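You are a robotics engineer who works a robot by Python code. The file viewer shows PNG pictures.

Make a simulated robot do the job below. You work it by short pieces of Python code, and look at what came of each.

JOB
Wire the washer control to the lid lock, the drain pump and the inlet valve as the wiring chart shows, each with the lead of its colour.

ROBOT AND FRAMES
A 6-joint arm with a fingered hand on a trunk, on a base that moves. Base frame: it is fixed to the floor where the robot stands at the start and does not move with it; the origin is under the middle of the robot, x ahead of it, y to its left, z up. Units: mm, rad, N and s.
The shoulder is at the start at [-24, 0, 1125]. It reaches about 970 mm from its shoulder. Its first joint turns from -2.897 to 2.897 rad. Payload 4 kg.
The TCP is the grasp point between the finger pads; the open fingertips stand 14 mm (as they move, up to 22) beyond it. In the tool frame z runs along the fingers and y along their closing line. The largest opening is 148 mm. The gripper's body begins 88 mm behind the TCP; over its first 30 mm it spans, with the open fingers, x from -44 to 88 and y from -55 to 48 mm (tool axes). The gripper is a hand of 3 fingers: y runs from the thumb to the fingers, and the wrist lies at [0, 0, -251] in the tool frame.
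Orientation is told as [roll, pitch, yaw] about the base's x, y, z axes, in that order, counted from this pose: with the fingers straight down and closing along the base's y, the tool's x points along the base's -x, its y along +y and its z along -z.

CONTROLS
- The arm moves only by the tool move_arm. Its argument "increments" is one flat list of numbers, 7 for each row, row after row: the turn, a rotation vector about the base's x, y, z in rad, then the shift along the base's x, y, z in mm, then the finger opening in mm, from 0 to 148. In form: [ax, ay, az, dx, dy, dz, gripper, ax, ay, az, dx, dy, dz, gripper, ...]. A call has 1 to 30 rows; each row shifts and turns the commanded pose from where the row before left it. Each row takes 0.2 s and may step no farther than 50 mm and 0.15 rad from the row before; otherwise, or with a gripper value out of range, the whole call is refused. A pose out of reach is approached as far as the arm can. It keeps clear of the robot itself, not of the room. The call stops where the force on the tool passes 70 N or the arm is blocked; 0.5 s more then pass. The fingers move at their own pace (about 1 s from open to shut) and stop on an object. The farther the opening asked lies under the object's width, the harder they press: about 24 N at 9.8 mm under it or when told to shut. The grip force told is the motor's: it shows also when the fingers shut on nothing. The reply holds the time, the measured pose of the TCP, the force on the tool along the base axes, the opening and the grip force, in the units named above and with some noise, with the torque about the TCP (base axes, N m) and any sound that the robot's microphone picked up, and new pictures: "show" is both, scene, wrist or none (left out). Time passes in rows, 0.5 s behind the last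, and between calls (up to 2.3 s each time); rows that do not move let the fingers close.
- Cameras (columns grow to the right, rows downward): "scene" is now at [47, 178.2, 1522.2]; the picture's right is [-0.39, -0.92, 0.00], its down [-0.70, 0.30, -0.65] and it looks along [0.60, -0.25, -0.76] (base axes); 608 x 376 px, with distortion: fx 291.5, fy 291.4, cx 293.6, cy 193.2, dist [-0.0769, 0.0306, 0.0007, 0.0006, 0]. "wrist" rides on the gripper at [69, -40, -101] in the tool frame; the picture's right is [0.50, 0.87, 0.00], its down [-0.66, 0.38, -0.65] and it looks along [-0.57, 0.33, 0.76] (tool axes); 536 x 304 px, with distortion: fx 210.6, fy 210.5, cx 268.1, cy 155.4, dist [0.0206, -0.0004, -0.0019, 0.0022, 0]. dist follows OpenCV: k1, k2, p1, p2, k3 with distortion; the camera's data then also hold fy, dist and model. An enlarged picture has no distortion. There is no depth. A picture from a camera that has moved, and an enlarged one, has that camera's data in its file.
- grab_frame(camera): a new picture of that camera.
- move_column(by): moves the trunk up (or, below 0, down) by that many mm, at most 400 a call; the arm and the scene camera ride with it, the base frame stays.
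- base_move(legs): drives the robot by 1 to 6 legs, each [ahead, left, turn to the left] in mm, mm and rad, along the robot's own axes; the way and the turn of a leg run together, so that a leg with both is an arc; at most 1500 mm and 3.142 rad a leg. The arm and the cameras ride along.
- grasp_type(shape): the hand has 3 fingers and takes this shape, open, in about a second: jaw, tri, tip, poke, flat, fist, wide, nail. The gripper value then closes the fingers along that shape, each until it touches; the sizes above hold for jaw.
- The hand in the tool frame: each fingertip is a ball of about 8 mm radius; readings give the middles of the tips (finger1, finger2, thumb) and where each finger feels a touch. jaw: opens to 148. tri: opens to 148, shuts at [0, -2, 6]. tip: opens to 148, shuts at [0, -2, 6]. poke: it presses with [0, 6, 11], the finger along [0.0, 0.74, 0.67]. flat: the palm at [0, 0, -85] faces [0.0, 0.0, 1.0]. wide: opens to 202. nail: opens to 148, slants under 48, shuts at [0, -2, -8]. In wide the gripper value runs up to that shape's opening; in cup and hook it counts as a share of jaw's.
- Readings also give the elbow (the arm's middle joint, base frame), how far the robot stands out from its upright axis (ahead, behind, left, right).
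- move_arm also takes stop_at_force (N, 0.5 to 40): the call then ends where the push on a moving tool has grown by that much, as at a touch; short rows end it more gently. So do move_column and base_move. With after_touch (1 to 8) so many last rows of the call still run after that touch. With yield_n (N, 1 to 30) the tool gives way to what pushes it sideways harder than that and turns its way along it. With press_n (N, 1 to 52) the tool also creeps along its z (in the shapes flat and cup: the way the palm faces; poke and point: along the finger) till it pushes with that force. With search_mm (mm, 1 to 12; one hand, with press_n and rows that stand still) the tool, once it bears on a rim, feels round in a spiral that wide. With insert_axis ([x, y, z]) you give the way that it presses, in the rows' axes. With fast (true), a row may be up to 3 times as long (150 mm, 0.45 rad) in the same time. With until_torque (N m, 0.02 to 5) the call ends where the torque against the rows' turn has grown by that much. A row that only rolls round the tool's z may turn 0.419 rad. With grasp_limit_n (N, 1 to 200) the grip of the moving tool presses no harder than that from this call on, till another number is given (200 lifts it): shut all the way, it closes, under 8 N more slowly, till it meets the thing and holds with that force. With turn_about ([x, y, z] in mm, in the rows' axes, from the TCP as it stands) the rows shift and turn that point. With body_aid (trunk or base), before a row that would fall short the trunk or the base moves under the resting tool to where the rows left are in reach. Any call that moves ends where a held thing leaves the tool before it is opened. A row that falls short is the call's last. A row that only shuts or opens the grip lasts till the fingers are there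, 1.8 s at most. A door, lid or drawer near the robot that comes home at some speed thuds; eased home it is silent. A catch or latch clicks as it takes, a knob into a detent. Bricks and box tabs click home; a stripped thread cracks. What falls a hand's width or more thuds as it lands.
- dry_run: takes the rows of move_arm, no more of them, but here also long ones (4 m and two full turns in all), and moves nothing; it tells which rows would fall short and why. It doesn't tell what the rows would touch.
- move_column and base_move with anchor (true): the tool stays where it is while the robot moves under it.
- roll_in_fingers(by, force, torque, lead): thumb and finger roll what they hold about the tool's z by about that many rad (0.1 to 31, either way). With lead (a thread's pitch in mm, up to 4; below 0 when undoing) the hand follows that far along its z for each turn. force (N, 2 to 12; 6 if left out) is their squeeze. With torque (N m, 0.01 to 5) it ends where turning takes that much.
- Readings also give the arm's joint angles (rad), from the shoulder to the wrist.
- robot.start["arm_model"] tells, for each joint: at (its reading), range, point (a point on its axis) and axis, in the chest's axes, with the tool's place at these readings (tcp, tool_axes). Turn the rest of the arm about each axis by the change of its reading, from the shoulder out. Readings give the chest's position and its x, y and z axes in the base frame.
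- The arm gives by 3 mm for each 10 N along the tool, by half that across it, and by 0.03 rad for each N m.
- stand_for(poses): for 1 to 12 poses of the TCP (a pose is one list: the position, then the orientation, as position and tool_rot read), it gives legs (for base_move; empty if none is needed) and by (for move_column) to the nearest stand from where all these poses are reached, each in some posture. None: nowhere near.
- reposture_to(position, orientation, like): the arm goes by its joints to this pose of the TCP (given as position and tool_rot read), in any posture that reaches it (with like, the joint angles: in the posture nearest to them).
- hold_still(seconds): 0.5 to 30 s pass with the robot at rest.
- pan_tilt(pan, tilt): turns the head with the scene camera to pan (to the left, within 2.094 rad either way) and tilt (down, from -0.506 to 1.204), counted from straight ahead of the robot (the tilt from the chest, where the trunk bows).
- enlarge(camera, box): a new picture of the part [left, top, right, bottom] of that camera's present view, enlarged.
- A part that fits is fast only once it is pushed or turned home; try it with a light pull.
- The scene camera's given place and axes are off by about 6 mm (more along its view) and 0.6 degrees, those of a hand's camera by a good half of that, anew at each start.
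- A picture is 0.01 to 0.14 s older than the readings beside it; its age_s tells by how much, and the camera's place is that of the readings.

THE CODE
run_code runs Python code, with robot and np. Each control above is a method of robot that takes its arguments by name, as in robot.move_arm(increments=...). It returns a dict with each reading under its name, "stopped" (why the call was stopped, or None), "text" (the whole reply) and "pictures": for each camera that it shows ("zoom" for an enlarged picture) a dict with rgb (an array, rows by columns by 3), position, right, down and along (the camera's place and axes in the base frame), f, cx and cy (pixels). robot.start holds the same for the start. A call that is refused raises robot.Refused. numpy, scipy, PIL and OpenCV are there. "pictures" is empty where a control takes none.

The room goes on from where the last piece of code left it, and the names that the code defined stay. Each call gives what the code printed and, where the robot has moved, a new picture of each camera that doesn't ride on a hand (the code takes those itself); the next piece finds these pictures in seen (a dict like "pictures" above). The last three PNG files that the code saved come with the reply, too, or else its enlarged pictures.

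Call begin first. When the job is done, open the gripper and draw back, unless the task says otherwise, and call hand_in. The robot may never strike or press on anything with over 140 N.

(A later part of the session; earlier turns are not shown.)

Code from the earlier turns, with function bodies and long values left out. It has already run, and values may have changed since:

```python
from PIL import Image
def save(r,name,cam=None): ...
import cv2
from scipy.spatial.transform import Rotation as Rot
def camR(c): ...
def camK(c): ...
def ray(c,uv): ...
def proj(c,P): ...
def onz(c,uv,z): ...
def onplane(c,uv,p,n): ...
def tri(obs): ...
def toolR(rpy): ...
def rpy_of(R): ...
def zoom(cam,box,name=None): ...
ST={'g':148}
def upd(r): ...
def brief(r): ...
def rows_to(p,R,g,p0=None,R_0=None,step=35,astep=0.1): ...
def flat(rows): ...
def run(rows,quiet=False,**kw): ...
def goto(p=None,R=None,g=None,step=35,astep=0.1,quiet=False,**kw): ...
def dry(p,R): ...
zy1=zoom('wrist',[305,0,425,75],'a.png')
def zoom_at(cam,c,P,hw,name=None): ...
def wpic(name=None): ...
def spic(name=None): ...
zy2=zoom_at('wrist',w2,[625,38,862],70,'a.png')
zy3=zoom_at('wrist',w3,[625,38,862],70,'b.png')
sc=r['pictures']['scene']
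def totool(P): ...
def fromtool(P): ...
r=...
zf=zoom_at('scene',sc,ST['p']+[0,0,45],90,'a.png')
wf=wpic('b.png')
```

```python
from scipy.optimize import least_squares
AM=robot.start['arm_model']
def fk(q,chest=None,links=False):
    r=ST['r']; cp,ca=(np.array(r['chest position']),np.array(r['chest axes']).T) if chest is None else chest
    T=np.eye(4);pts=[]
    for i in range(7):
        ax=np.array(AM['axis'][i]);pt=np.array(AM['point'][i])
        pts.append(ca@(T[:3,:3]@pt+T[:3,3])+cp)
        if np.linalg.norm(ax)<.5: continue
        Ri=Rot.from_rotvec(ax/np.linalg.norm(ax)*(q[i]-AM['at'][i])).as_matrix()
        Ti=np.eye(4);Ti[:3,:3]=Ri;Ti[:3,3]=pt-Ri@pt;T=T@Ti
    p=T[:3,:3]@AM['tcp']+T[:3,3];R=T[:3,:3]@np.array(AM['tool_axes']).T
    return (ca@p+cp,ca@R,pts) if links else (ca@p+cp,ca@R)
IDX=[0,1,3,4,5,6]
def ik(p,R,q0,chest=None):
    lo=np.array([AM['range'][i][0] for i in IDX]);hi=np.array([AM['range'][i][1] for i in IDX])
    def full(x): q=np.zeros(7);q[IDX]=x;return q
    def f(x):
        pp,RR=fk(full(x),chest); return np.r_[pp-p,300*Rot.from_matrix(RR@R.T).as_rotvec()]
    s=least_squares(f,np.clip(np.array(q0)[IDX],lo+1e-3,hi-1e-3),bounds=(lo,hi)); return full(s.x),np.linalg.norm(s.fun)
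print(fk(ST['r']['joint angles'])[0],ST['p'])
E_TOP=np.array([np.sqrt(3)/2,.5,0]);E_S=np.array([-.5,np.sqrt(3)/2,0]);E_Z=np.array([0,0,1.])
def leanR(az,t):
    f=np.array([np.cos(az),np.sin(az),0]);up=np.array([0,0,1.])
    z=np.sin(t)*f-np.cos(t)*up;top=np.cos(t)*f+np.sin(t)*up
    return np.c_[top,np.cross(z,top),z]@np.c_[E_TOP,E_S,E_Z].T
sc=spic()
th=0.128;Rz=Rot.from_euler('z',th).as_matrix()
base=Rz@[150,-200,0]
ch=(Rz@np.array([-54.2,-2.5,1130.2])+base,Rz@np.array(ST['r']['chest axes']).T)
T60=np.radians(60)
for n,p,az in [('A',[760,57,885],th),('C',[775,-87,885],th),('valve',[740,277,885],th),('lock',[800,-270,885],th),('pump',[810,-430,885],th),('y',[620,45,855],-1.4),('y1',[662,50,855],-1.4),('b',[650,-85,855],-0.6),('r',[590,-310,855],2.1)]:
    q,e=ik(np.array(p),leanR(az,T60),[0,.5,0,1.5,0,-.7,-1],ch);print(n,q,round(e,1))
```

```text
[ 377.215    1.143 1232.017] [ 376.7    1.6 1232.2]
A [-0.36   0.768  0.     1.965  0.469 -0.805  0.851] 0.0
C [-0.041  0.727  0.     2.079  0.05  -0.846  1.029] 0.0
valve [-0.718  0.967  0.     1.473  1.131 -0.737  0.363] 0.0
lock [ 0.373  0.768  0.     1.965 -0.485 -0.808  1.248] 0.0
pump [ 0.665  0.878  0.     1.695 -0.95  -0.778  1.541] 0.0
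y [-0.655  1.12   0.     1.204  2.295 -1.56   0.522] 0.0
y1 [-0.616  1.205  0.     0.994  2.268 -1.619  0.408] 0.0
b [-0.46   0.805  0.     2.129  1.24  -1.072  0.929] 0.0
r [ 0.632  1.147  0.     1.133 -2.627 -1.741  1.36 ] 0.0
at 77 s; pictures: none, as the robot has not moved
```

```python
r=upd(robot.base_move(legs=[[0,0,0.128],[0,-200,0],[150,0,0]],stop_at_force=15)); print(r['text'])
r=upd(robot.pan_tilt(pan=-0.25,tilt=0.85))
```

```text
t: 85.8
position: [550.7, -127.6, 1231.2]
tool_rot: [0.004, 0.007, -1.328]
wrist_force: [1.0, -0.1, 0.3]
ft_torque: [0.03, 0.0, -0.02]
finger_gap: 21.2
gripper_force: 0.0
shape: jaw
fingertips: [[15.9, 8.4, 6.9], [-16.0, 9.2, 5.1], [0.2, -18.4, 6.1]]
joint angles: [0.0, -0.093, 0.0, 1.681, 0.005, 1.415, -0.112]
elbow: [204.3, -171.7, 1498.6]
trunk travel left (down, up): [-274.0, 43.0]
robot x, y, heading: [178.0, -177.2, 0.136]
stands out: [428.0, 278.0, 360.0, 260.0]
chest position: [123.0, -187.4, 1128.4]
chest axes: [[0.9823, 0.131, -0.1339], [-0.1322, 0.9912, 0.0], [0.1327, 0.0177, 0.991]]
head pan, tilt: [-0.449, 0.75]
at 87 s; pictures: scene
```

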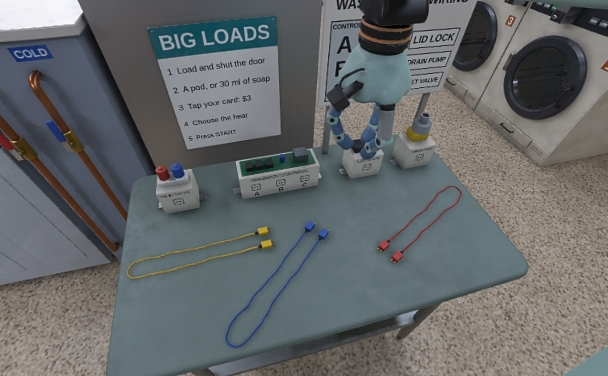

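```python
q0=np.array(ST['r']['joint angles'])
Pt=np.array([640,-110,990.]);Rt=leanR(0.128,T60)
q1,e=ik(Pt,Rt,[0,.5,0,1.5,0,-.7,1]);print(q1,e)
for s in np.linspace(0,1,9):
    p,R,pts=fk(q0+(q1-q0)*s,links=True);print(round(s,2),p,pts[5],pts[3])
print(rpy_of(Rt))
```

```text
[-0.031  0.282  0.     2.566  0.043 -0.885  1.034] 2.2184162524419766
0.0 [ 550.253 -128.435 1231.565] [ 549.234 -129.72  1482.267] [ 204.847 -175.669 1496.553]
0.12 [ 592.849 -120.06  1176.622] [ 559.815 -126.852 1425.048] [ 222.098 -173.286 1493.652]
0.25 [ 626.376 -113.045 1126.752] [ 561.862 -125.045 1368.714] [ 239.177 -170.788 1489.938]
0.38 [ 650.676 -107.735 1083.151] [ 555.717 -124.354 1314.577] [ 256.043 -168.179 1485.418]
0.5 [ 665.798 -104.357 1046.877] [ 541.922 -124.801 1263.874] [ 272.661 -165.467 1480.103]
0.62 [ 671.984 -102.994 1018.821] [ 521.204 -126.376 1217.74 ] [ 288.993 -162.658 1474.004]
0.75 [ 669.661 -103.584  999.685] [ 494.452 -129.031 1177.18 ] [ 305.001 -159.76  1467.136]
0.88 [ 659.426 -105.918  989.968] [ 462.697 -132.684 1143.043] [ 320.651 -156.782 1459.513]
1.0 [ 642.031 -109.664  989.941] [ 427.088 -137.22  1116.001] [ 335.907 -153.732 1451.153]
[ 0.714  0.848 -2.157]
at 87 s; pictures: none, as the robot has not moved
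```

```python
Pt=np.array([680,-90,980.])
q1,e=ik(Pt,Rt,[0,.5,0,1.5,0,-.7,1]);print(q1,e)
r=upd(robot.reposture_to(position=list(Pt),orientation=list(rpy_of(Rt)),like=list(q1)));print(r['text'])
r=goto([700,-30,920],Rt,g=90)
w=wpic('a.png')
```

```text
[-0.073  0.36   0.     2.441  0.095 -0.841  1.013] 2.532264312911525e-12
t: 89.9
position: [680.0, -90.0, 980.4]
tool_rot: [0.714, 0.848, -2.154]
wrist_force: [0.5, -0.4, -0.4]
ft_torque: [-0.01, 0.01, 0.02]
finger_gap: 21.2
gripper_force: 0.1
shape: jaw
fingertips: [[16.6, 8.7, 6.4], [-16.1, 10.5, 5.8], [0.2, -18.4, 6.1]]
joint angles: [-0.072, 0.36, 0.0, 2.442, 0.091, -0.841, 1.016]
elbow: [361.1, -142.1, 1437.2]
trunk travel left (down, up): [-274.0, 43.0]
robot x, y, heading: [177.7, -177.3, 0.136]
stands out: [534.0, 278.0, 351.0, 260.0]
chest position: [122.7, -186.5, 1128.0]
chest axes: [[0.9824, 0.131, -0.1331], [-0.1322, 0.9912, 0.0], [0.132, 0.0176, 0.9911]]
head pan, tilt: [-0.251, 0.848]
t 91.0 pos [701.6, -29.4, 918.9] rot [0.716, 0.847, -2.153] F [-0.1, 0.6, -1.0] T [0.01, 0.0, 0.0] gap 90.5 0.0 stop None
at 91 s; pictures: scene, a.png
```

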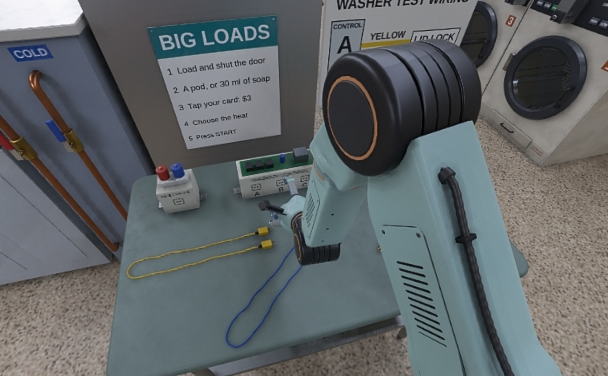

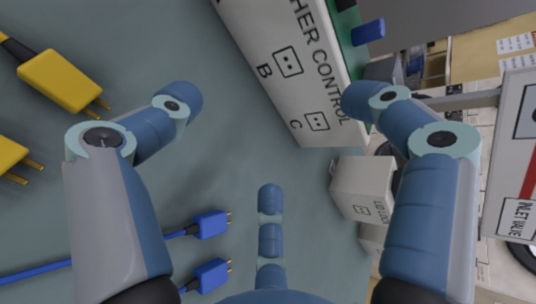

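```python
zB=zoom('wrist',[243,36,333,87],'a.png');zC=zoom('wrist',[272,96,362,147],'b.png')
zs2=zoom('scene',[225,140,327,203],'c.png')
print({k:v for k,v in zB.items() if k!='rgb'})
```

```text
{'position': array([ 625.9,   29.9, 1003. ]), 'right': array([ 0.493, -0.438,  0.751]), 'down': array([-0.665, -0.747,  0.001]), 'along': array([ 0.56, -0.5 , -0.66]), 'f': 1261.7, 'cx': 150.2, 'cy': 710.8, 'age_s': 0.079}
at 91 s; pictures: a.png, b.png, c.png
```

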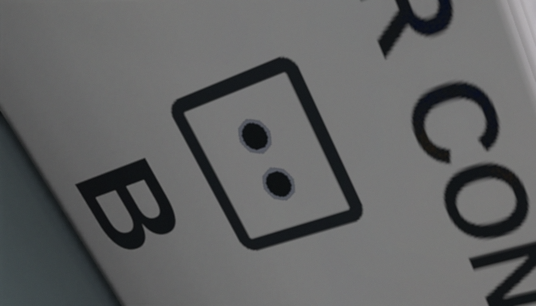

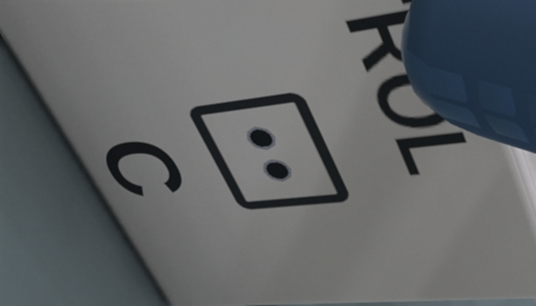

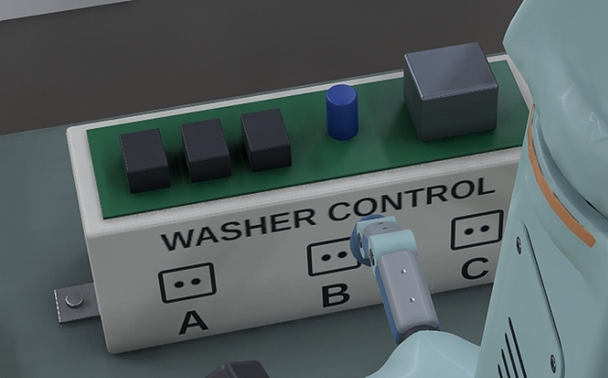

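```python
def holes(c):
    g=c['rgb'].astype(float).mean(2); gs=cv2.GaussianBlur(g,(0,0),0.8)
    bg=cv2.GaussianBlur(cv2.morphologyEx(gs,cv2.MORPH_CLOSE,np.ones((41,41),np.uint8)),(0,0),5)
    n=gs/np.maximum(bg,1); m=(n<0.55).astype(np.uint8)
    cs,h=cv2.findContours(m,cv2.RETR_TREE,cv2.CHAIN_APPROX_NONE); out=[]
    if h is None: return out
    h=h[0]
    for i,ct in enumerate(cs):
        kids=[j for j in range(len(cs)) if h[j][3]==i and cv2.contourArea(cs[j])>6]
        if len(kids)!=2: continue
        A=cv2.contourArea(ct);a=[cv2.contourArea(cs[j]) for j in kids]
        if not(0.6<a[0]/a[1]<1.6 and 0.008<a[0]/A<0.08): continue
        ps=[]
        for j in kids:
            mm=np.zeros_like(m);cv2.drawContours(mm,cs,j,1,-1);mm=cv2.dilate(mm,np.ones((3,3),np.uint8))
            wt=np.clip((0.7-n)/0.3,0,1)*mm;yy,xx=np.indices(m.shape);ps.append(np.array([(wt*xx).sum(),(wt*yy).sum()])/wt.sum())
        ps.sort(key=lambda uv:-ray(c,uv)[1]@np.array([-np.sin(th),np.cos(th),0])/ (ray(c,uv)[1]@np.array([np.cos(th),np.sin(th),0])))
        out.append(np.array(ps))
    return out
print(holes(zB),holes(zC),holes(zs2))
U=np.array([np.cos(th),np.sin(th),0]);V=np.array([-np.sin(th),np.cos(th),0])
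for n,z in (('B',zB),('C',zC)):
    h=holes(z)[0]; print(n,[onplane(z,uv,[795,-15,0],U) for uv in h])
print([ [onplane(zs2,uv,[795,-15,0],U) for uv in h] for h in holes(zs2)])
print(tri([(zC,holes(zC)[0].mean(0)),(zs2,(477,231))]))
```

```text
[array([[254.308, 135.817],
       [278.283, 183.634]])] [array([[260.655, 137.765],
       [276.887, 170.057]])] [array([[178.647, 284.137],
       [195.31 , 281.067]]), array([[468.51 , 231.043],
       [484.361, 228.115]])]
B [array([793.915,  -6.569, 891.737]), array([794.924, -14.411, 891.8  ])]
C [array([802.847, -75.97 , 892.315]), array([803.843, -83.707, 892.385])]
[[array([785.41 ,  59.514, 898.113]), array([786.465,  51.312, 898.138])], [array([804.256, -86.916, 898.327]), array([805.317, -95.16 , 898.357])]]
(array([824.887, -94.19 , 877.806]), [1.16, 1.16])
at 91 s; pictures: none, as the robot has not moved
```

```python
def hand_pts(p,R,g):
    r=8+g/2;P=[]
    for d in ([0,-1,0],E_TOP,[-np.sqrt(3)/2,.5,0]):
        d=np.array(d,float)
        for rr,z,rad in ((r,6,9),(r+9,-12,11),(min(47+(r-18)*0.55,85),-39,13),(45,-88,14)): P.append((d*rr+[0,0,z],rad))
    P+= [(np.array([0,0,-115.]),55),(np.array([69,-40,-108.]),24),(np.array([0,0,-180.]),50),(np.array([0,0,-251.]),75)]
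    return [(p+R@a,rad) for a,rad in P]
def clear(p,R,g,uface=778,ztop=960,ztab=856):
    m=1e9
    for a,rad in hand_pts(np.array(p,float),R,g):
        du=uface-a@U;dz=a[2]-ztop
        db=np.hypot(max(du,0),max(dz,0))
        m=min(m,a[2]-ztab-rad,db-rad,880-a@U-rad)
    return m
CAMP=np.array([69,-40,-101.]);CAMR=camR({'right':[.5,.866,0],'down':[-.6554,.3788,-.6534],'along':[-.5659,.3266,.757]})
def fakecam(p,R):
    Rc=R@CAMR;return dict(position=p+R@CAMP,right=Rc[:,0],down=Rc[:,1],along=Rc[:,2],f=210.6,cx=268.1,cy=155.4)
SK={'A':np.array([794,57,886.]),'B':np.array([803,-15,886.]),'C':np.array([812,-87,886.])}
views=[((700,0,930),0.128,60,0),((700,50,925),0.128,60,0),((700,-70,925),0.128,60,0),((705,-20,950),0.128,40,0),((700,-40,935),0.5,60,0),((700,30,935),-0.3,60,0),((700,-10,935),0.128,60,0.6),((700,-10,935),0.128,60,-0.6),((700,-30,935),0.4,72,0.9),((690,-10,990),0.128,50,0.3)]
VP=[]
for p,az,t,ro in views:
    R=leanR(az,np.radians(t))@Rot.from_euler('z',ro).as_matrix();p=np.array(p,float)
    q,e=ik(p,R,ST['r']['joint angles']);VP.append((p,R))
    print(q,round(e,1),round(clear(p,R,90)),proj(fakecam(p,R),list(SK.values())).round().tolist())
```

```text
[-0.299  0.562  0.     2.272  0.363 -0.89   0.931] 0.0 39 [[255.0, 27.0], [291.0, 96.0], [317.0, 143.0]]
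[-0.413  0.603  0.     2.193  0.512 -0.87   0.867] 0.0 34 [[283.0, 80.0], [311.0, 133.0], [332.0, 172.0]]
[-0.115  0.553  0.     2.343  0.137 -0.938  1.012] 0.0 34 [[211.0, -83.0], [265.0, 24.0], [300.0, 92.0]]
[-0.217  0.396  0.     2.123  0.701 -0.254  0.514] 0.0 33 [[264.0, -16.0], [302.0, 67.0], [327.0, 122.0]]
[ 0.025  0.535  0.     2.299 -0.443 -0.889  1.136] 0.0 44 [[267.0, 21.0], [288.0, 95.0], [305.0, 155.0]]
[-0.544  0.637  0.     2.037  1.187 -0.939  0.636] 0.0 44 [[234.0, 29.0], [285.0, 78.0], [317.0, 109.0]]
[-0.274  0.543  0.     2.288  0.335 -0.884  1.539] 0.0 26 [[219.0, 43.0], [288.0, 78.0], [345.0, 106.0]]
[-0.275  0.543  0.     2.288  0.335 -0.884  0.339] 0.0 26 [[283.0, 14.0], [275.0, 95.0], [269.0, 148.0]]
[-0.046  0.665  0.     2.341 -0.22  -1.253  1.941] 0.0 13 [[227.0, 74.0], [290.0, 96.0], [356.0, 118.0]]
[-0.275  0.312  0.     2.254  0.539 -0.472  1.011] 0.0 78 [[227.0, 35.0], [275.0, 81.0], [313.0, 117.0]]
at 91 s; pictures: none, as the robot has not moved
```

```python
OBS=[]
def look_sockets(names,cam='wrist',hw=45):
    c=wpic() if cam=='wrist' else spic(); res={}
    H,W=c['rgb'].shape[:2]
    for n in names:
        if (SK[n]-c['position'])@c['along']<30: continue
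        uv=proj(c,SK[n])[0]
        if not(15<uv[0]<W-15 and 12<uv[1]<H-12): continue
        z=zoom_at(cam,c,SK[n],hw); hs=holes(z)
        hs=[h for h in hs if np.linalg.norm(onplane(z,h.mean(0),SK[n],U)-SK[n])<30]
        if hs: res[n]=(z,hs[0])
    return res
for i,(p,R) in enumerate(VP):
    if i==8: p=p+[0,0,10]
    goto(p,R,g=90,quiet=True); upd(robot.hold_still(seconds=0.5))
    res=look_sockets('ABC',hw=55)
    for n,(z,h) in res.items(): OBS.append((i,n,{k:v for k,v in z.items() if k!='rgb'},h))
    print(i,ST['p'],ST['r']['stopped'],{n:onplane(z,h.mean(0),SK[n],U).round(1).tolist() for n,(z,h) in res.items()})
Image.fromarray(wpic()['rgb']).save('a.png')
```

```text
0 [700.1   0.5 930.7] None {'B': [802.5, -10.9, 885.4], 'C': [811.5, -83.4, 886.1]}
1 [699.5  50.8 925.5] None {'A': [793.1, 63.6, 886.9], 'B': [802.2, -9.0, 887.8], 'C': [811.2, -80.4, 888.7]}
2 [698.7 -73.  924.2] None {'C': [811.4, -82.2, 886.5]}
3 [704.4 -18.2 949.3] None {'B': [802.3, -9.6, 887.6], 'C': [811.3, -81.3, 888.9]}
4 [701.3 -39.5 936.2] None {'B': [802.5, -10.8, 888.4], 'C': [811.5, -83.1, 889.0]}
5 [700.7  30.  934.3] None {'A': [793.4, 61.9, 884.7], 'B': [802.5, -11.2, 885.9], 'C': [811.4, -82.7, 887.1]}
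6 [698.2  -9.2 934.6] None {'A': [793.3, 62.2, 884.1], 'B': [802.6, -11.9, 885.3]}
7 [699.4 -11.8 935. ] None {'B': [802.3, -9.5, 886.3], 'C': [811.3, -81.8, 886.8]}
8 [698.8 -29.3 945.6] None {'A': [793.3, 62.3, 885.8], 'B': [802.6, -11.8, 886.8]}
9 [691.2 -10.  990.9] None {'A': [793.4, 61.9, 887.3], 'B': [802.5, -10.9, 888.9], 'C': [811.4, -82.4, 890.5]}
at 113 s; pictures: scene, a.png
```

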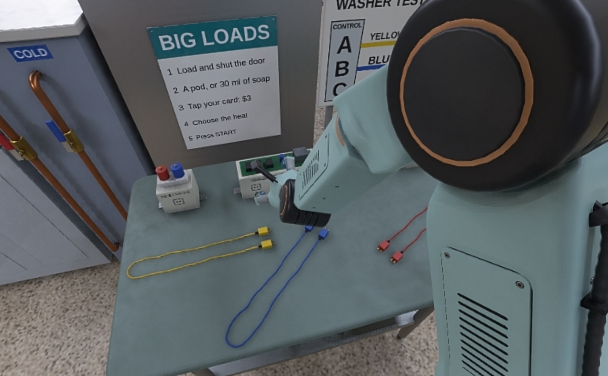

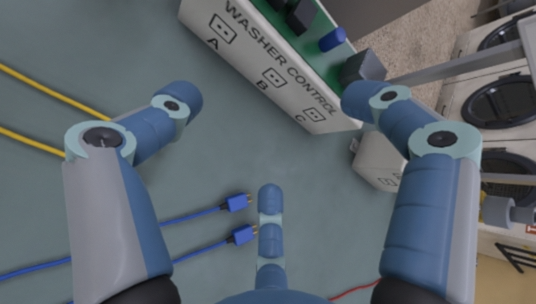

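```python
def corr(c,d):
    R=camR(c);R2=R@Rot.from_rotvec(d[3:6]).as_matrix();o=dict(c)
    o['position']=np.array(c['position'])+R@d[:3];o['right'],o['down'],o['along']=R2.T
    return o
def pj(c,P):
    Q=(np.atleast_2d(P)-c['position'])@camR(c);return np.c_[c['f']*Q[:,0]/Q[:,2]+c['cx'],c['f']*Q[:,1]/Q[:,2]+c['cy']],Q[:,2]
pinobs=[[(zy1,(82,160)),(zy2,(211,139)),(zy3,(288,191))],[(zy1,(113,179)),(zy2,(239,151)),(zy3,(308,166))],[(zy1,(235,251)),(zy2,(351,195)),(zy3,(404,49))],[(zy1,(262,268)),(zy2,(377,205)),(zy3,(431,18))]]
def resid(x,usep=1):
    d=x[:6];B=x[6:9];a=x[9];sp=x[10];hs=x[11];v=np.array([-np.sin(a),np.cos(a),0]);out=[]
    for i,n,c,h in OBS:
        P=B+v*sp*{'A':1,'B':0,'C':-1}[n];uv,z=pj(corr(c,d),[P+v*hs/2,P-v*hs/2]);out.append(((uv-h)*z[:,None]/c['f']).ravel())
    for k,ob in enumerate(pinobs):
        for c,h in ob:
            uv,z=pj(corr(c,d),x[12+3*k:15+3*k]);out.append(usep*((uv-h)*z[:,None]/c['f']).ravel())
    out.append(d[:3]/3*0.3);out.append(d[3:]/0.006*0.3)
    return np.concatenate(out)
x0=np.r_[np.zeros(6),SK['B'],th,72,8,[616,22,846,625,23,846,659,30,846,668,31,846]]
for usep in (0.01,0.7):
    s=least_squares(resid,x0,args=(usep,),x_scale='jac');x=s.x
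    print(x[:3],x[3:6]*1000,x[6:12],x[12:]);print('rms',np.sqrt(np.mean(s.fun[:len(OBS)*4]**2)),np.sqrt(np.mean(s.fun[len(OBS)*4:-6]**2))/usep)
    cov=np.linalg.inv(s.jac.T@s.jac)*0.3**2;print(np.sqrt(np.diag(cov))[:12])
for (i,n,c,h),e in zip(OBS,s.fun[:len(OBS)*4].reshape(-1,4)): print(i,n,e.round(2))
```

```text
[-0.182 -2.283 -1.223] [-10.5    -8.066   4.496] [802.851 -10.124 884.648   0.127  74.252   8.366] [615.436  21.821 845.734 623.813  23.21  845.837 658.777  29.22  845.693 667.265  30.518 845.628]
rms 0.607767640693729 0.674641361160056
[0.527 0.623 0.394 0.002 0.002 0.002 0.233 0.157 0.157 0.002 0.142 0.099]
[-0.376 -2.56  -1.199] [-11.837  -7.573   0.9  ] [802.641  -9.943 884.485   0.13   74.32    8.367] [615.216  21.649 845.454 623.598  23.062 845.534 658.592  29.172 845.293 667.09   30.494 845.205]
rms 0.6162825427667644 0.5166307462674042
[0.481 0.609 0.344 0.002 0.002 0.002 0.209 0.146 0.146 0.002 0.136 0.099]
0 B [ 0.91 -0.79  0.93 -0.8 ]
0 C [ 1.1  -0.87  1.13 -0.85]
1 A [-0.2   0.75 -0.22  0.71]
1 B [-0.36  0.4  -0.36  0.4 ]
1 C [-0.37  0.32 -0.35  0.35]
2 C [1.16 1.11 1.19 1.13]
3 B [0.06 0.45 0.05 0.46]
3 C [-0.05  0.41 -0.06  0.43]
4 B [-1.21 -0.22 -1.22 -0.21]
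4 C [-1.32 -0.24 -1.32 -0.23]
5 A [-0.03 -0.5  -0.03 -0.52]
5 B [ 0.15 -0.63  0.19 -0.62]
5 C [ 0.61 -0.53  0.69 -0.49]
6 A [ 0.33 -0.51  0.27 -0.51]
6 B [-0.09 -0.53 -0.1  -0.51]
7 B [ 0.49 -0.21  0.5  -0.21]
7 C [ 0.59 -0.31  0.59 -0.3 ]
8 A [0.88 0.59 0.77 0.6 ]
8 B [-0.07  0.69 -0.15  0.71]
9 A [-0.61  0.07 -0.64  0.07]
9 B [-0.76  0.08 -0.73  0.12]
9 C [-0.68  0.32 -0.65  0.37]
at 113 s; pictures: none, as the robot has not moved
```

```python
DW=x[:6].copy();B=x[6:9];a=x[9];v=np.array([-np.sin(a),np.cos(a),0])
SK.update(A=B+v*x[10],B=B.copy(),C=B-v*x[10]);SAZ={k:a for k in 'ABC'}
sc=robot.start['pictures']['scene']
for n,uv in (('valve',(173,173)),('lock',(328,117))): print(n,onz(sc,uv,885)); SK[n]=onz(sc,uv,885)
SK['pump']=onz(zf,(471,149),885) if False else None
Image.fromarray(sc['rgb']).save('a.png')
goto([690,-100,960],leanR(.128,T60),quiet=True)
goto([730,-300,940],leanR(.128,T60))
w=wpic('a.png')
r=robot.pan_tilt(pan=0,tilt=0.85)
```

```text
valve [767.046 277.673 885.   ]
lock [ 838.024 -296.901  885.   ]
t 116.2 pos [730.1, -300.1, 941.2] rot [0.716, 0.851, -2.156] F [0.4, -0.4, 0.3] T [-0.02, 0.0, -0.02] gap 90.6 0.1 stop None
at 117 s; pictures: scene, a.png
```

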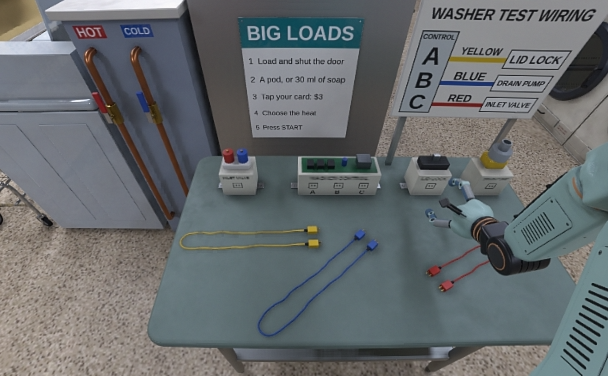

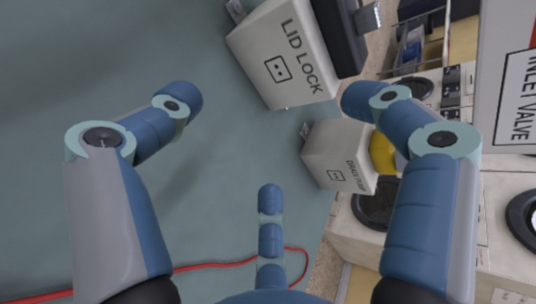

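```python
_zoom=zoom
def zoom(cam,box,name=None):
    c=_zoom(cam,box,name); return corr(c,DW) if cam=='wrist' else c
def wpic(name=None):
    c=robot.grab_frame(camera='wrist')['pictures']['wrist']
    if name: Image.fromarray(c['rgb']).save(name)
    return corr(c,DW)
w=wpic()
SK['lock']=onz(w,(278,68),885);SK['pump']=onz(w,(336,175),885);print(SK)
OB2={'lock':[],'pump':[],'valve':[]}
def survey(n,offs):
    for du,dv,dz,az,t in offs:
        p=SK[n]+U*du+V*dv+[0,0,dz];R=leanR(az,np.radians(t))
        q,e=ik(p,R,ST['r']['joint angles'])
        if e>0.5: print('skip',p,q);continue
        goto(p,R,g=90,quiet=True);upd(robot.hold_still(seconds=0.5))
        res=look_sockets([n],hw=50)
        if n in res:
            z,h=res[n];OB2[n].append((z,h));print(n,onz(z,h.mean(0),884.5),ST['r']['stopped'])
    ob=OB2[n];P0,e0=tri([(z,h[0]) for z,h in ob]);P1,e1=tri([(z,h[1]) for z,h in ob])
    print(n,(P0+P1)/2,e0,np.linalg.norm(P0-P1),np.arctan2(-(P0-P1)[0],(P0-P1)[1]),(P0-P1)[2]);SK[n]=(P0+P1)/2
    SAZ[n]=np.arctan2(-(P0-P1)[0],(P0-P1)[1])
offs=[(-90,0,40,.128,60),(-90,-40,50,.45,60),(-90,50,50,-.2,60),(-80,0,75,.128,50)]
survey('lock',offs);survey('pump',offs);wpic('a.png')
```

```text
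{'A': array([793.007,  63.75 , 884.485]), 'B': array([802.641,  -9.943, 884.485]), 'C': array([812.276, -83.635, 884.485]), 'valve': array([767.046, 277.673, 885.   ]), 'lock': array([ 843.679, -285.805,  885.   ]), 'pump': array([ 866.87 , -472.986,  885.   ])}
lock [ 843.307 -287.994  884.5  ] None
lock [ 842.089 -285.675  884.5  ] None
lock [ 842.377 -285.937  884.5  ] None
lock [ 841.754 -287.636  884.5  ] None
lock [ 841.527 -286.583  885.252] [1.07, 0.86, 1.11, 0.92] 8.320399054453295 0.12987147864705043 -0.004293939873036834
pump [ 866.852 -473.943  884.5  ] None
pump [ 866.072 -474.578  884.5  ] None
pump [ 867.376 -474.516  884.5  ] None
pump [ 868.447 -474.996  884.5  ] None
pump [ 868.023 -474.74   883.835] [0.44, 0.71, 0.35, 0.83] 8.389817456529844 0.135563692330675 0.0466268088233619
at 133 s; pictures: scene, a.png
```

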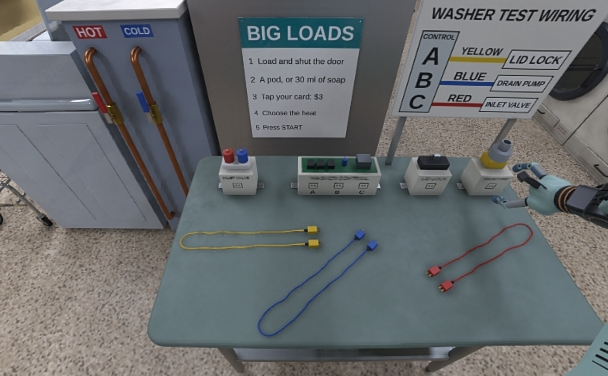

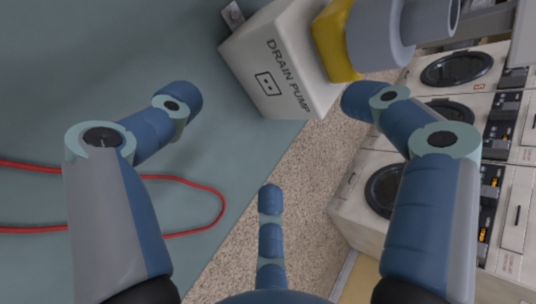

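```python
sc=spic();SCOBS=[]
for n,uv in (('valve',(238,186)),('A',(313,186)),('B',(338,186)),('C',(364,186)),('lock',(431,186)),('pump',(492,186))):
    z=zoom('scene',[uv[0]-50,uv[1]-31,uv[0]+50,uv[1]+31]);hs=holes(z)
    hs.sort(key=lambda h:np.linalg.norm(h.mean(0)-[304,189]))
    if hs: SCOBS.append((n,z,hs[0]));print(n,onz(z,hs[0].mean(0),884.5),SK[n])
goto([730,-300,1000],leanR(.128,T60),quiet=True)
goto([700,-50,1000],quiet=True)
goto([660,250,980],quiet=True)
SK['valve']=np.array([763,282,884.5])
survey('valve',offs);wpic('a.png')
print(ST['r']['joint angles'])
```

```text
valve [769.492 281.15  884.5  ] [767.046 277.673 885.   ]
A [798.594  56.656 884.5  ] [793.007  63.75  884.485]
B [808.346 -18.066 884.5  ] [802.641  -9.943 884.485]
C [818.166 -92.96  884.5  ] [812.276 -83.635 884.485]
lock [ 844.786 -296.934  884.5  ] [ 841.527 -286.583  885.252]
pump [ 869.386 -485.961  884.5  ] [ 868.023 -474.74   883.835]
valve [761.081 286.542 884.5  ] None
valve [760.415 287.204 884.5  ] None
valve [760.948 287.308 884.5  ] None
valve [759.644 287.599 884.5  ] None
valve [760.302 287.201 884.66 ] [0.64, 0.07, 0.47, 0.67] 8.374216618532934 0.13225795914842886 0.016009049280569343
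[-0.773, 0.7, 0.0, 1.632, 1.518, -0.637, 0.024]
at 147 s; pictures: scene, a.png
```

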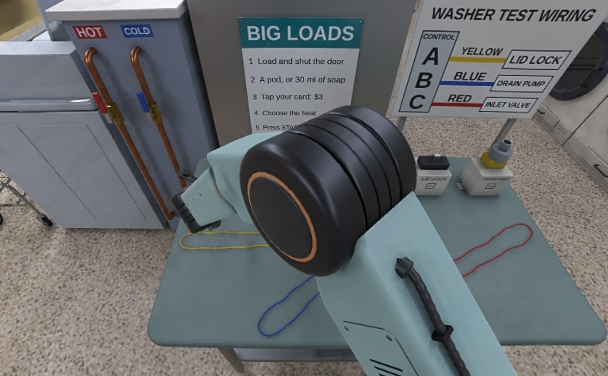

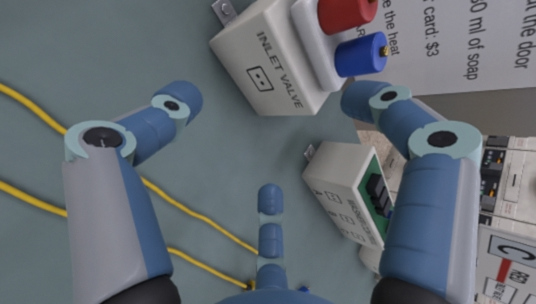

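```python
AZ=0.135;U=np.array([np.cos(AZ),np.sin(AZ),0]);V=np.array([-np.sin(AZ),np.cos(AZ),0])
def rs(d):
    o=[]
    for n,z,h in SCOBS:
        uv,dz=pj(corr(z,d),SK[n]);o.append(((uv-h.mean(0))*dz[:,None]/z['f']).ravel())
    return np.r_[np.concatenate(o),d[:3]/5,d[3:]/0.008]
s=least_squares(rs,np.zeros(6),x_scale=[1,1,1,.001,.001,.001]);DS=s.x;print(DS,s.fun)
def zoom(cam,box,name=None):
    c=_zoom(cam,box,name); return corr(c,DW if cam=='wrist' else DS)
def spic(name=None):
    c=robot.grab_frame(camera='scene')['pictures']['scene']
    if name: Image.fromarray(c['rgb']).save(name)
    return corr(c,DS)
goto([710,170,900],leanR(AZ,T60),g=50,quiet=True)
for g in (38,30): run([[0,0,0,0,0,0,g]]*2,quiet=True)
goto([710,170,872])
def tips():
    return np.array(ST['r']['fingertips'])@ST['R'].T+ST['p']
print(tips())
r=run([[0,0,0,0,0,-1.0,30]]*25,stop_at_force=3);print(tips());print(r['text'])
wpic('a.png')
```

```text
[-2.15   1.464  1.044 -0.003 -0.007 -0.007] [-0.211  0.478  0.629 -0.541  0.053 -0.034 -0.611  0.506  0.098 -0.591 -0.045  0.239 -0.43   0.293  0.209 -0.406 -0.835 -0.896]
t 150.7 pos [711.0, 170.2, 873.1] rot [0.706, 0.846, -2.152] F [-0.1, 0.3, -0.2] T [-0.01, 0.01, 0.01] gap 29.8 0.1 stop None
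[[727.574 172.104 889.947]
 [712.886 151.448 859.748]
 [707.063 189.446 860.101]]
t 154.3 pos [710.0, 170.5, 862.0] rot [0.706, 0.846, -2.152] F [-0.1, -0.5, 1.3] T [0.03, 0.02, 0.03] gap 28.7 0.0 stop stopped in row 16: the force on the tool changed by as much as was asked; the commanded pose now lies on the row's line, as far along as the tool got
[[726.574 172.404 878.847]
 [712.477 150.568 849.368]
 [707.077 189.453 849.66 ]]
t: 154.3
position: [710.0, 170.5, 862.0]
tool_rot: [0.706, 0.846, -2.152]
wrist_force: [-0.1, -0.5, 1.3]
ft_torque: [0.03, 0.02, 0.03]
finger_gap: 28.7
gripper_force: 0.0
shape: jaw
fingertips: [[19.7, 11.8, 5.9], [-19.6, 11.9, 6.1], [0.2, -22.0, 6.0]]
touch: [-, -, [-6.1, -24.3, 14.8]]
joint angles: [-0.602, 0.859, 0.0, 1.866, 0.763, -0.848, 0.74]
elbow: [405.9, 28.3, 1304.1]
joints allow a turn about the tool's z of: [2.269, -3.665]
trunk travel left (down, up): [-274.0, 43.0]
robot x, y, heading: [177.7, -177.3, 0.136]
stands out: [601.0, 279.0, 371.0, 260.0]
chest position: [122.6, -186.7, 1128.0]
chest axes: [[0.9824, 0.131, -0.133], [-0.1322, 0.9912, 0.0], [0.1318, 0.0175, 0.9911]]
head pan, tilt: [0.0, 0.848]
stopped in row 16: the force on the tool changed by as much as was asked; the commanded pose now lies on the row's line, as far along as the tool got
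at 154 s; pictures: scene, a.png
```

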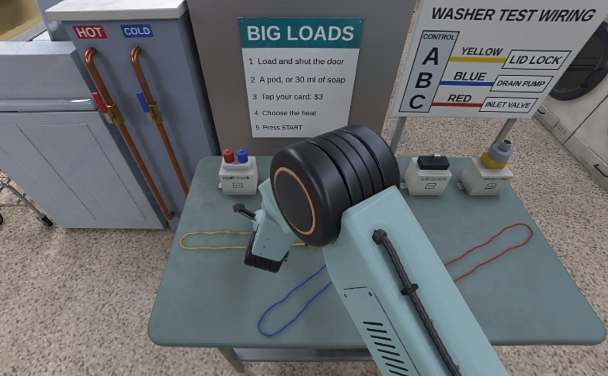

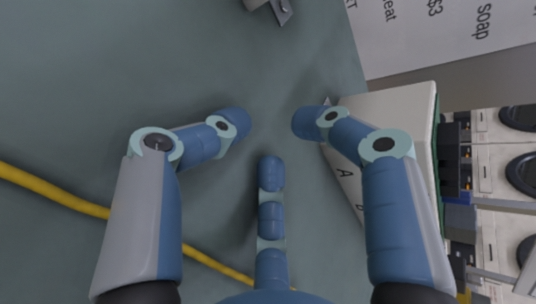

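```python
for i in range(4):
    r=upd(robot.hold_still(seconds=0.5));print(r.get('touch'),r['mean force'],tips()[1:,2])
w=wpic()
z=zoom('wrist',[170,70,370,200]);im=z['rgb'].copy()
for P in tips():
    uv,d=pj(z,P);cv2.circle(im,tuple(int(round(a)) for a in uv[0]),int(round(8*z['f']/d[0])),(255,255,0),1)
Image.fromarray(im).resize((im.shape[1]*2,im.shape[0]*2),Image.BICUBIC).save('a.png')
r=run([[0,0,0,0,0,-0.7,30]]);print(r.get('touch'),tips()[1:,2])
for t in r['touch']:
    if t is not None and not isinstance(t,str): print(fromtool(t))
goto(ST['p']+[0,0,25])
```

```text
[None, None, [-4.4, -24.1, 14.1]] [-0.48, -0.07, 1.48] [849.468 849.76 ]
[None, None, [-5.1, -25.6, 15.0]] [0.31, -0.57, 0.76] [849.468 849.814]
[None, None, [-5.2, -24.1, 15.2]] [0.21, -0.24, 1.3] [849.468 849.814]
[None, None, [-4.7, -25.2, 15.4]] [-0.23, -0.28, 2.31] [848.973 849.914]
t 157.0 pos [710.7, 169.6, 861.8] rot [0.706, 0.848, -2.151] F [-0.1, 0.1, 3.1] T [0.09, -0.01, 0.01] gap 28.4 0.1 stop None
[None, None, [-4.8, -24.6, 15.5]] [848.541 849.542]
[713.125 189.103 839.841]
t 157.7 pos [710.7, 169.0, 886.6] rot [0.706, 0.846, -2.152] F [0.6, 0.0, 0.5] T [0.01, -0.03, -0.01] gap 29.3 0.0 stop None
at 158 s; pictures: scene, a.png
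```

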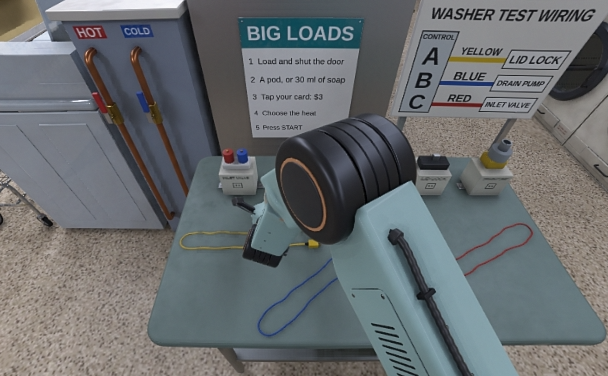

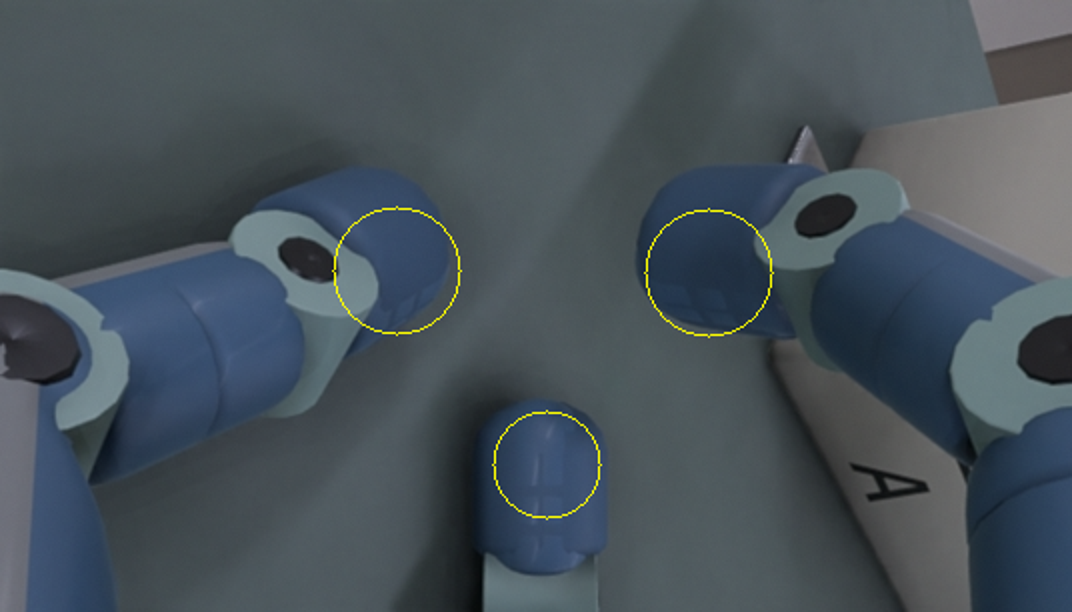

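```python
ZT=839.6
sc0=corr({k:v for k,v in seen['scene'].items()},DS)
for n,uv in (('b1',(359,235)),('b2',(372,245)),('y1',(313,229)),('y2',(313,243)),('r1',(434,271)),('r2',(446,286))): print(n,onz(sc0,uv,848))
goto([690,100,930],leanR(AZ,T60),g=60,quiet=True)
q,e=ik(np.array([655,-75,900.]),leanR(-0.65,T60),ST['r']['joint angles']);print(q,e)
goto([655,-75,900],leanR(-0.65,T60),g=60)
w=wpic('a.png');zb=zoom_at('wrist',w,[665,-82,846],70,'b.png')
```

```text
b1 [660.261 -76.86  848.   ]
b2 [ 633.065 -111.466  848.   ]
y1 [662.415  49.953 848.   ]
y2 [617.55   45.469 848.   ]
r1 [ 577.049 -266.448  848.   ]
r2 [ 539.754 -289.734  848.   ]
[-0.483  0.69   0.     2.119  1.383 -1.055  0.791] 8.502815212280189e-13
t 160.9 pos [656.0, -74.7, 898.9] rot [0.711, 0.841, -2.936] F [-0.1, -0.4, 0.2] T [-0.01, -0.02, 0.03] gap 59.3 0.0 stop None
at 161 s; pictures: scene, a.png, b.png
```

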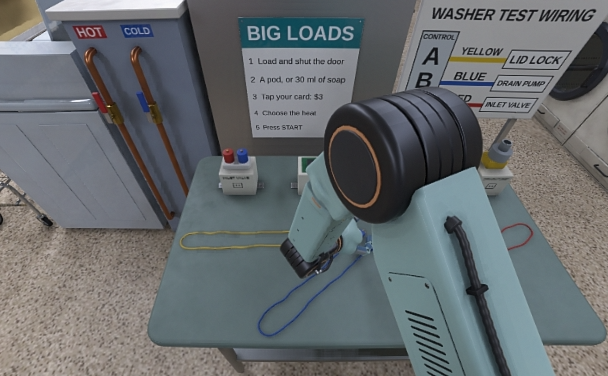

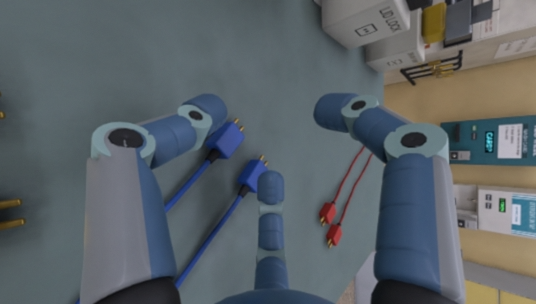

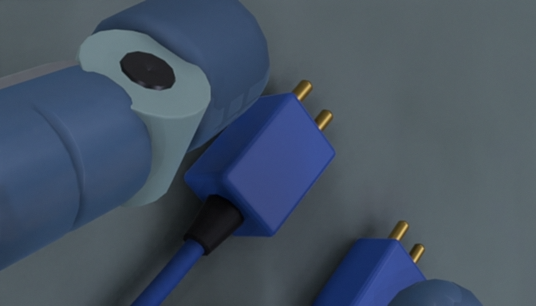

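```python
from scipy.spatial import ConvexHull
from scipy import ndimage as ndi
def sphere_pts(n=150):
    i=np.arange(n)+.5;ph=np.arccos(1-2*i/n);t=np.pi*(1+5**.5)*i
    return np.r_[np.c_[np.cos(t)*np.sin(ph),np.sin(t)*np.sin(ph),np.cos(ph)],np.eye(3),-np.eye(3)]
SP=sphere_pts()
def body_pts(L,W,H,r):
    cs=np.array([[x,y,z] for x in (-r,-L+r) for y in (W/2-r,-W/2+r) for z in (H/2-r,-H/2+r)])
    return (cs[:,None]+r*SP[None]).reshape(-1,3)
def pin_pts(y,Lp,rp):
    return np.r_[SP*rp+[Lp-rp,y,0],SP*rp+[0,y,0]]
def hull_d(uv,pts):
    h=ConvexHull(uv);return (pts@h.equations[:,:2].T+h.equations[:,2]).max(1)
def colscore(c,col):
    im=cv2.GaussianBlur(c['rgb'].astype(np.float32),(0,0),0.7);R,G,B=im[...,0],im[...,1],im[...,2];S=R+G+B+15
    return {'y':((R+G)/2-B)/S-0.10,'b':(B-(R+G)/2)/S-0.20,'r':(R-(G+B)/2)/S-0.12}[col]
def contour(sc,seed=None,k=3):
    big=cv2.resize(sc,None,fx=k,fy=k,interpolation=cv2.INTER_LINEAR);m=(big>0).astype(np.uint8)
    cs,_=cv2.findContours(m,cv2.RETR_EXTERNAL,cv2.CHAIN_APPROX_NONE)
    if seed is not None: cs=[max(cs,key=lambda c:cv2.pointPolygonTest(c,(float(seed[0]*k),float(seed[1]*k)),True))]
    p=np.concatenate([c[:,0] for c in cs]).astype(float);p=(p+.5)/k-.5
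    H,W=sc.shape;return p[(p[:,0]>2)&(p[:,1]>2)&(p[:,0]<W-3)&(p[:,1]<H-3)][::4]
def poseR(yaw,pitch=0,roll=0): return Rot.from_euler('ZYX',[yaw,pitch,roll]).as_matrix()
def sil_res(c,pts,P,R,D):
    L,W,H,r,Lp,rp,hs=D
    ds=[hull_d(pj(c,m@R.T+P)[0],pts) for m in (body_pts(L,W,H,r),pin_pts(hs/2,Lp,rp),pin_pts(-hs/2,Lp,rp))]
    return np.min(ds,0)
def draw(c,P,R,D,pts=None,scale=2,im=None):
    L,W,H,r,Lp,rp,hs=D
    if im is None: im=cv2.resize(c['rgb'],None,fx=scale,fy=scale,interpolation=cv2.INTER_CUBIC)
    def S(uv): return np.round(((uv+.5)*scale-.5)*16).astype(np.int32)
    for m in (body_pts(L,W,H,r),pin_pts(hs/2,Lp,rp),pin_pts(-hs/2,Lp,rp)):
        uv=pj(c,m@R.T+P)[0];cv2.polylines(im,[S(uv[ConvexHull(uv).vertices])],True,(0,255,0),1,cv2.LINE_AA,4)
    if pts is not None:
        for p in pts[::3]: cv2.circle(im,tuple(int(a) for a in S(p)),12,(255,0,255),-1,cv2.LINE_AA,4)
    return im
cams=[corr(c,DW) for c in (zy1,zy2,zy3)]
data=[(0,1,(330,170)),(0,0,(160,80)),(1,0,(260,90)),(1,1,(405,150)),(2,0,(235,140))]
cts=[contour(colscore(cams[i],'y'),sd) for i,k,sd in data]
def f(x):
    D=list(x[:6])+[8.37];o=[]
    for (i,k,sd),ct in zip(data,cts):
        P=np.r_[x[6+3*k:8+3*k],ZT+x[2]/2]+x[12+3*i:15+3*i];o.append(sil_res(cams[i],ct,P,poseR(x[8+3*k]),D))
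    return np.r_[np.concatenate(o),x[12:]*1.0]
x0=np.r_[25,17,13,1.2,9,1.3,618,31,-1.41,661,38,-1.41,np.zeros(9)]
s=least_squares(f,x0,loss='soft_l1',f_scale=2,x_scale=np.r_[np.ones(8),.03,1,1,.03,np.ones(9)]);s=least_squares(f,s.x,loss='cauchy',f_scale=0.7,x_scale=np.r_[np.ones(8),.03,1,1,.03,np.ones(9)]);x=s.x;print(x,np.median(abs(s.fun)))
DIM=list(x[:6])+[8.37]
for j,n in ((0,'a'),(2,'b'),(4,'c')):
    i,k,sd=data[j];Image.fromarray(draw(cams[i],np.r_[x[6+3*k:8+3*k],ZT+x[2]/2]+x[12+3*i:15+3*i],poseR(x[8+3*k]),DIM,cts[j])).save(n+'.png')
```

```text
[ 26.517  18.338  14.714   2.103   8.711   1.431 618.138  30.5    -1.398 661.378  38.003  -1.396   0.669  -0.205  -2.058  -1.114   0.668  -1.218  -0.034
  -0.17   -0.476] 0.16645022284041033
at 161 s; pictures: a.png, b.png, c.png
```

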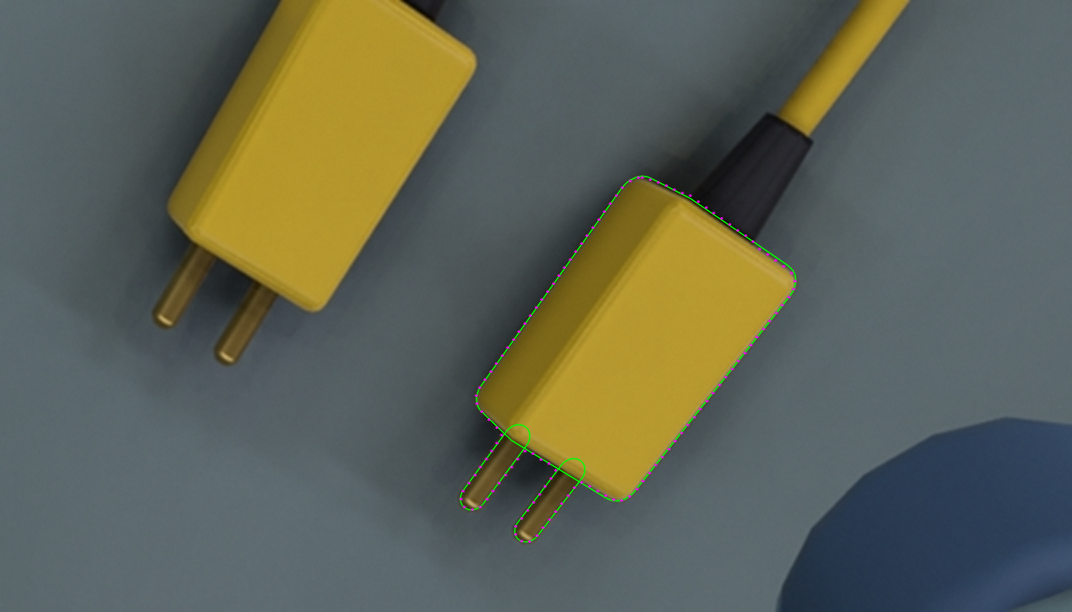

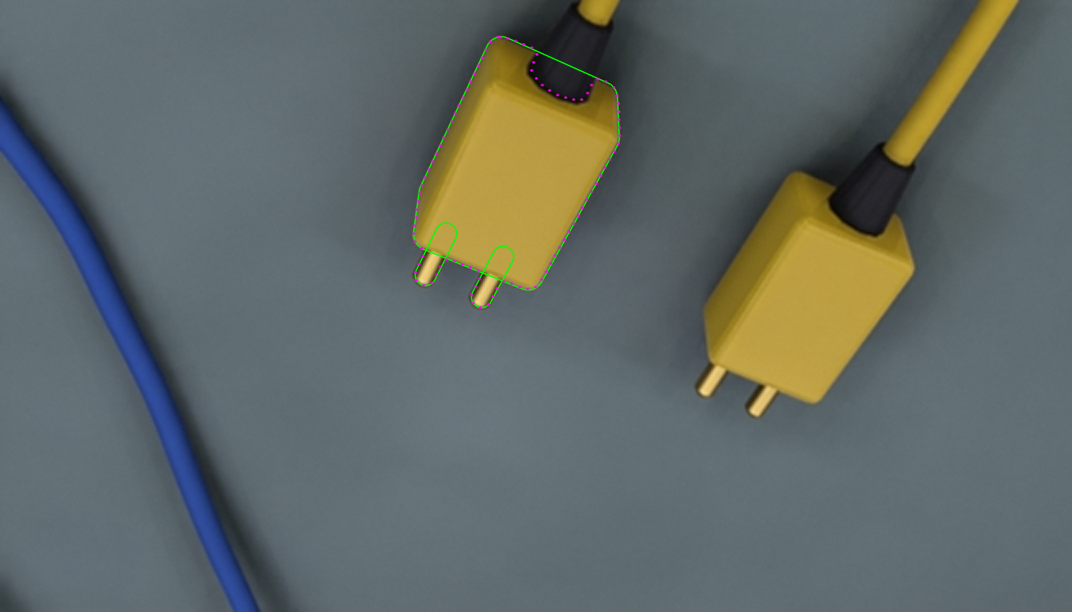

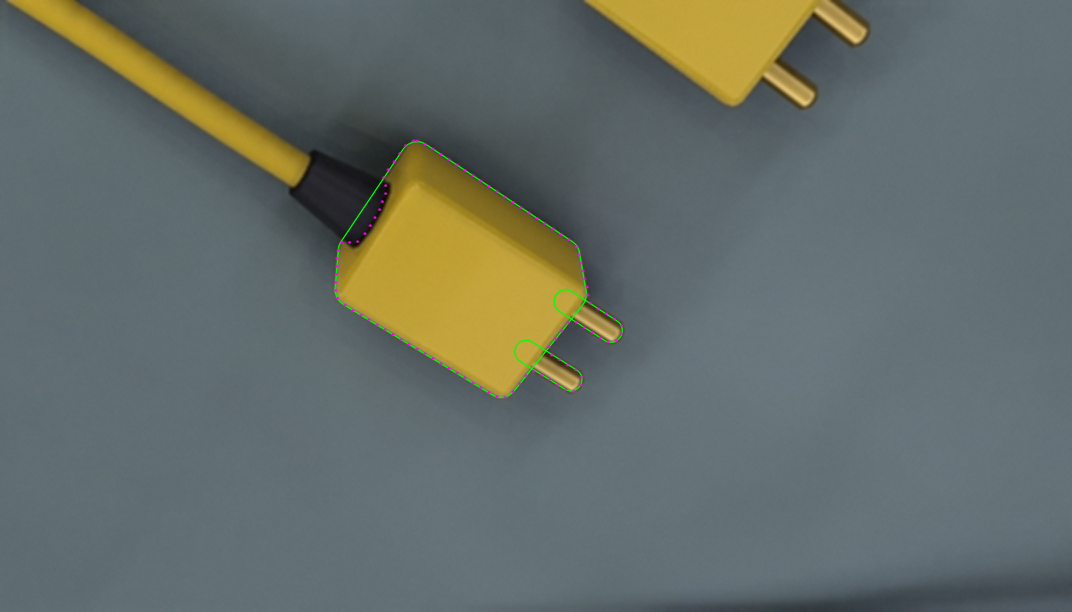

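```python
def colscore(c,col):
    im=cv2.GaussianBlur(c['rgb'].astype(np.float32),(0,0),0.7);R,G,B=im[...,0],im[...,1],im[...,2];S=R+G+B+15
    y=((R+G)/2-B)/S-0.10
    if col=='y': return y
    return np.maximum(y,{'b':(B-(R+G)/2)/S-0.225,'r':(R-(G+B)/2)/S-0.14}[col])
def fit_table(z,col,P0,yaw0,name='a.png',free_z=False):
    pts=contour(colscore(z,col));x=np.r_[P0[:2],yaw0,0]
    def mk(x): return np.r_[x[:2],ZT+DIM[2]/2+x[3]],poseR(x[2])
    sc_=z['f']/np.linalg.norm(np.array(P0)-z['position'])
    for gate,fs in ((7,2),(3,0.7),(1.2,0.15)):
        sel=pts[abs(sil_res(z,pts,*mk(x),DIM))<gate*sc_]
        s=least_squares(lambda x:np.r_[sil_res(z,sel,*mk(x),DIM)/sc_,np.full(100,x[3]*(0.01 if free_z else 0.5))],x,loss='cauchy',f_scale=fs,x_scale=[1,1,.05,1]);x=s.x
    P,R=mk(x);Image.fromarray(draw(z,P,R,DIM,sel)).save(name)
    print('plug face',P,'yaw',round(x[2],3),'med',np.median(abs(s.fun[:-100])).round(3),len(sel));return P,x[2]
def from_pins(z,a,b):
    A=onz(z,a,ZT+7.3);B=onz(z,b,ZT+7.3);d=A-B;yaw=np.arctan2(-d[0],d[1])
    return (A+B)/2-7.6*poseR(yaw)[:,0],yaw
P0,y0=from_pins(zb,(306,85),(326,115));print(P0,y0)
Pb,yb=fit_table(zb,'b',P0,y0)
```

```text
[672.438 -88.073 846.9  ] -0.7405655832594575
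plug face [672.037 -87.968 846.925] yaw -0.727 med 0.317 311
at 161 s; pictures: a.png
```

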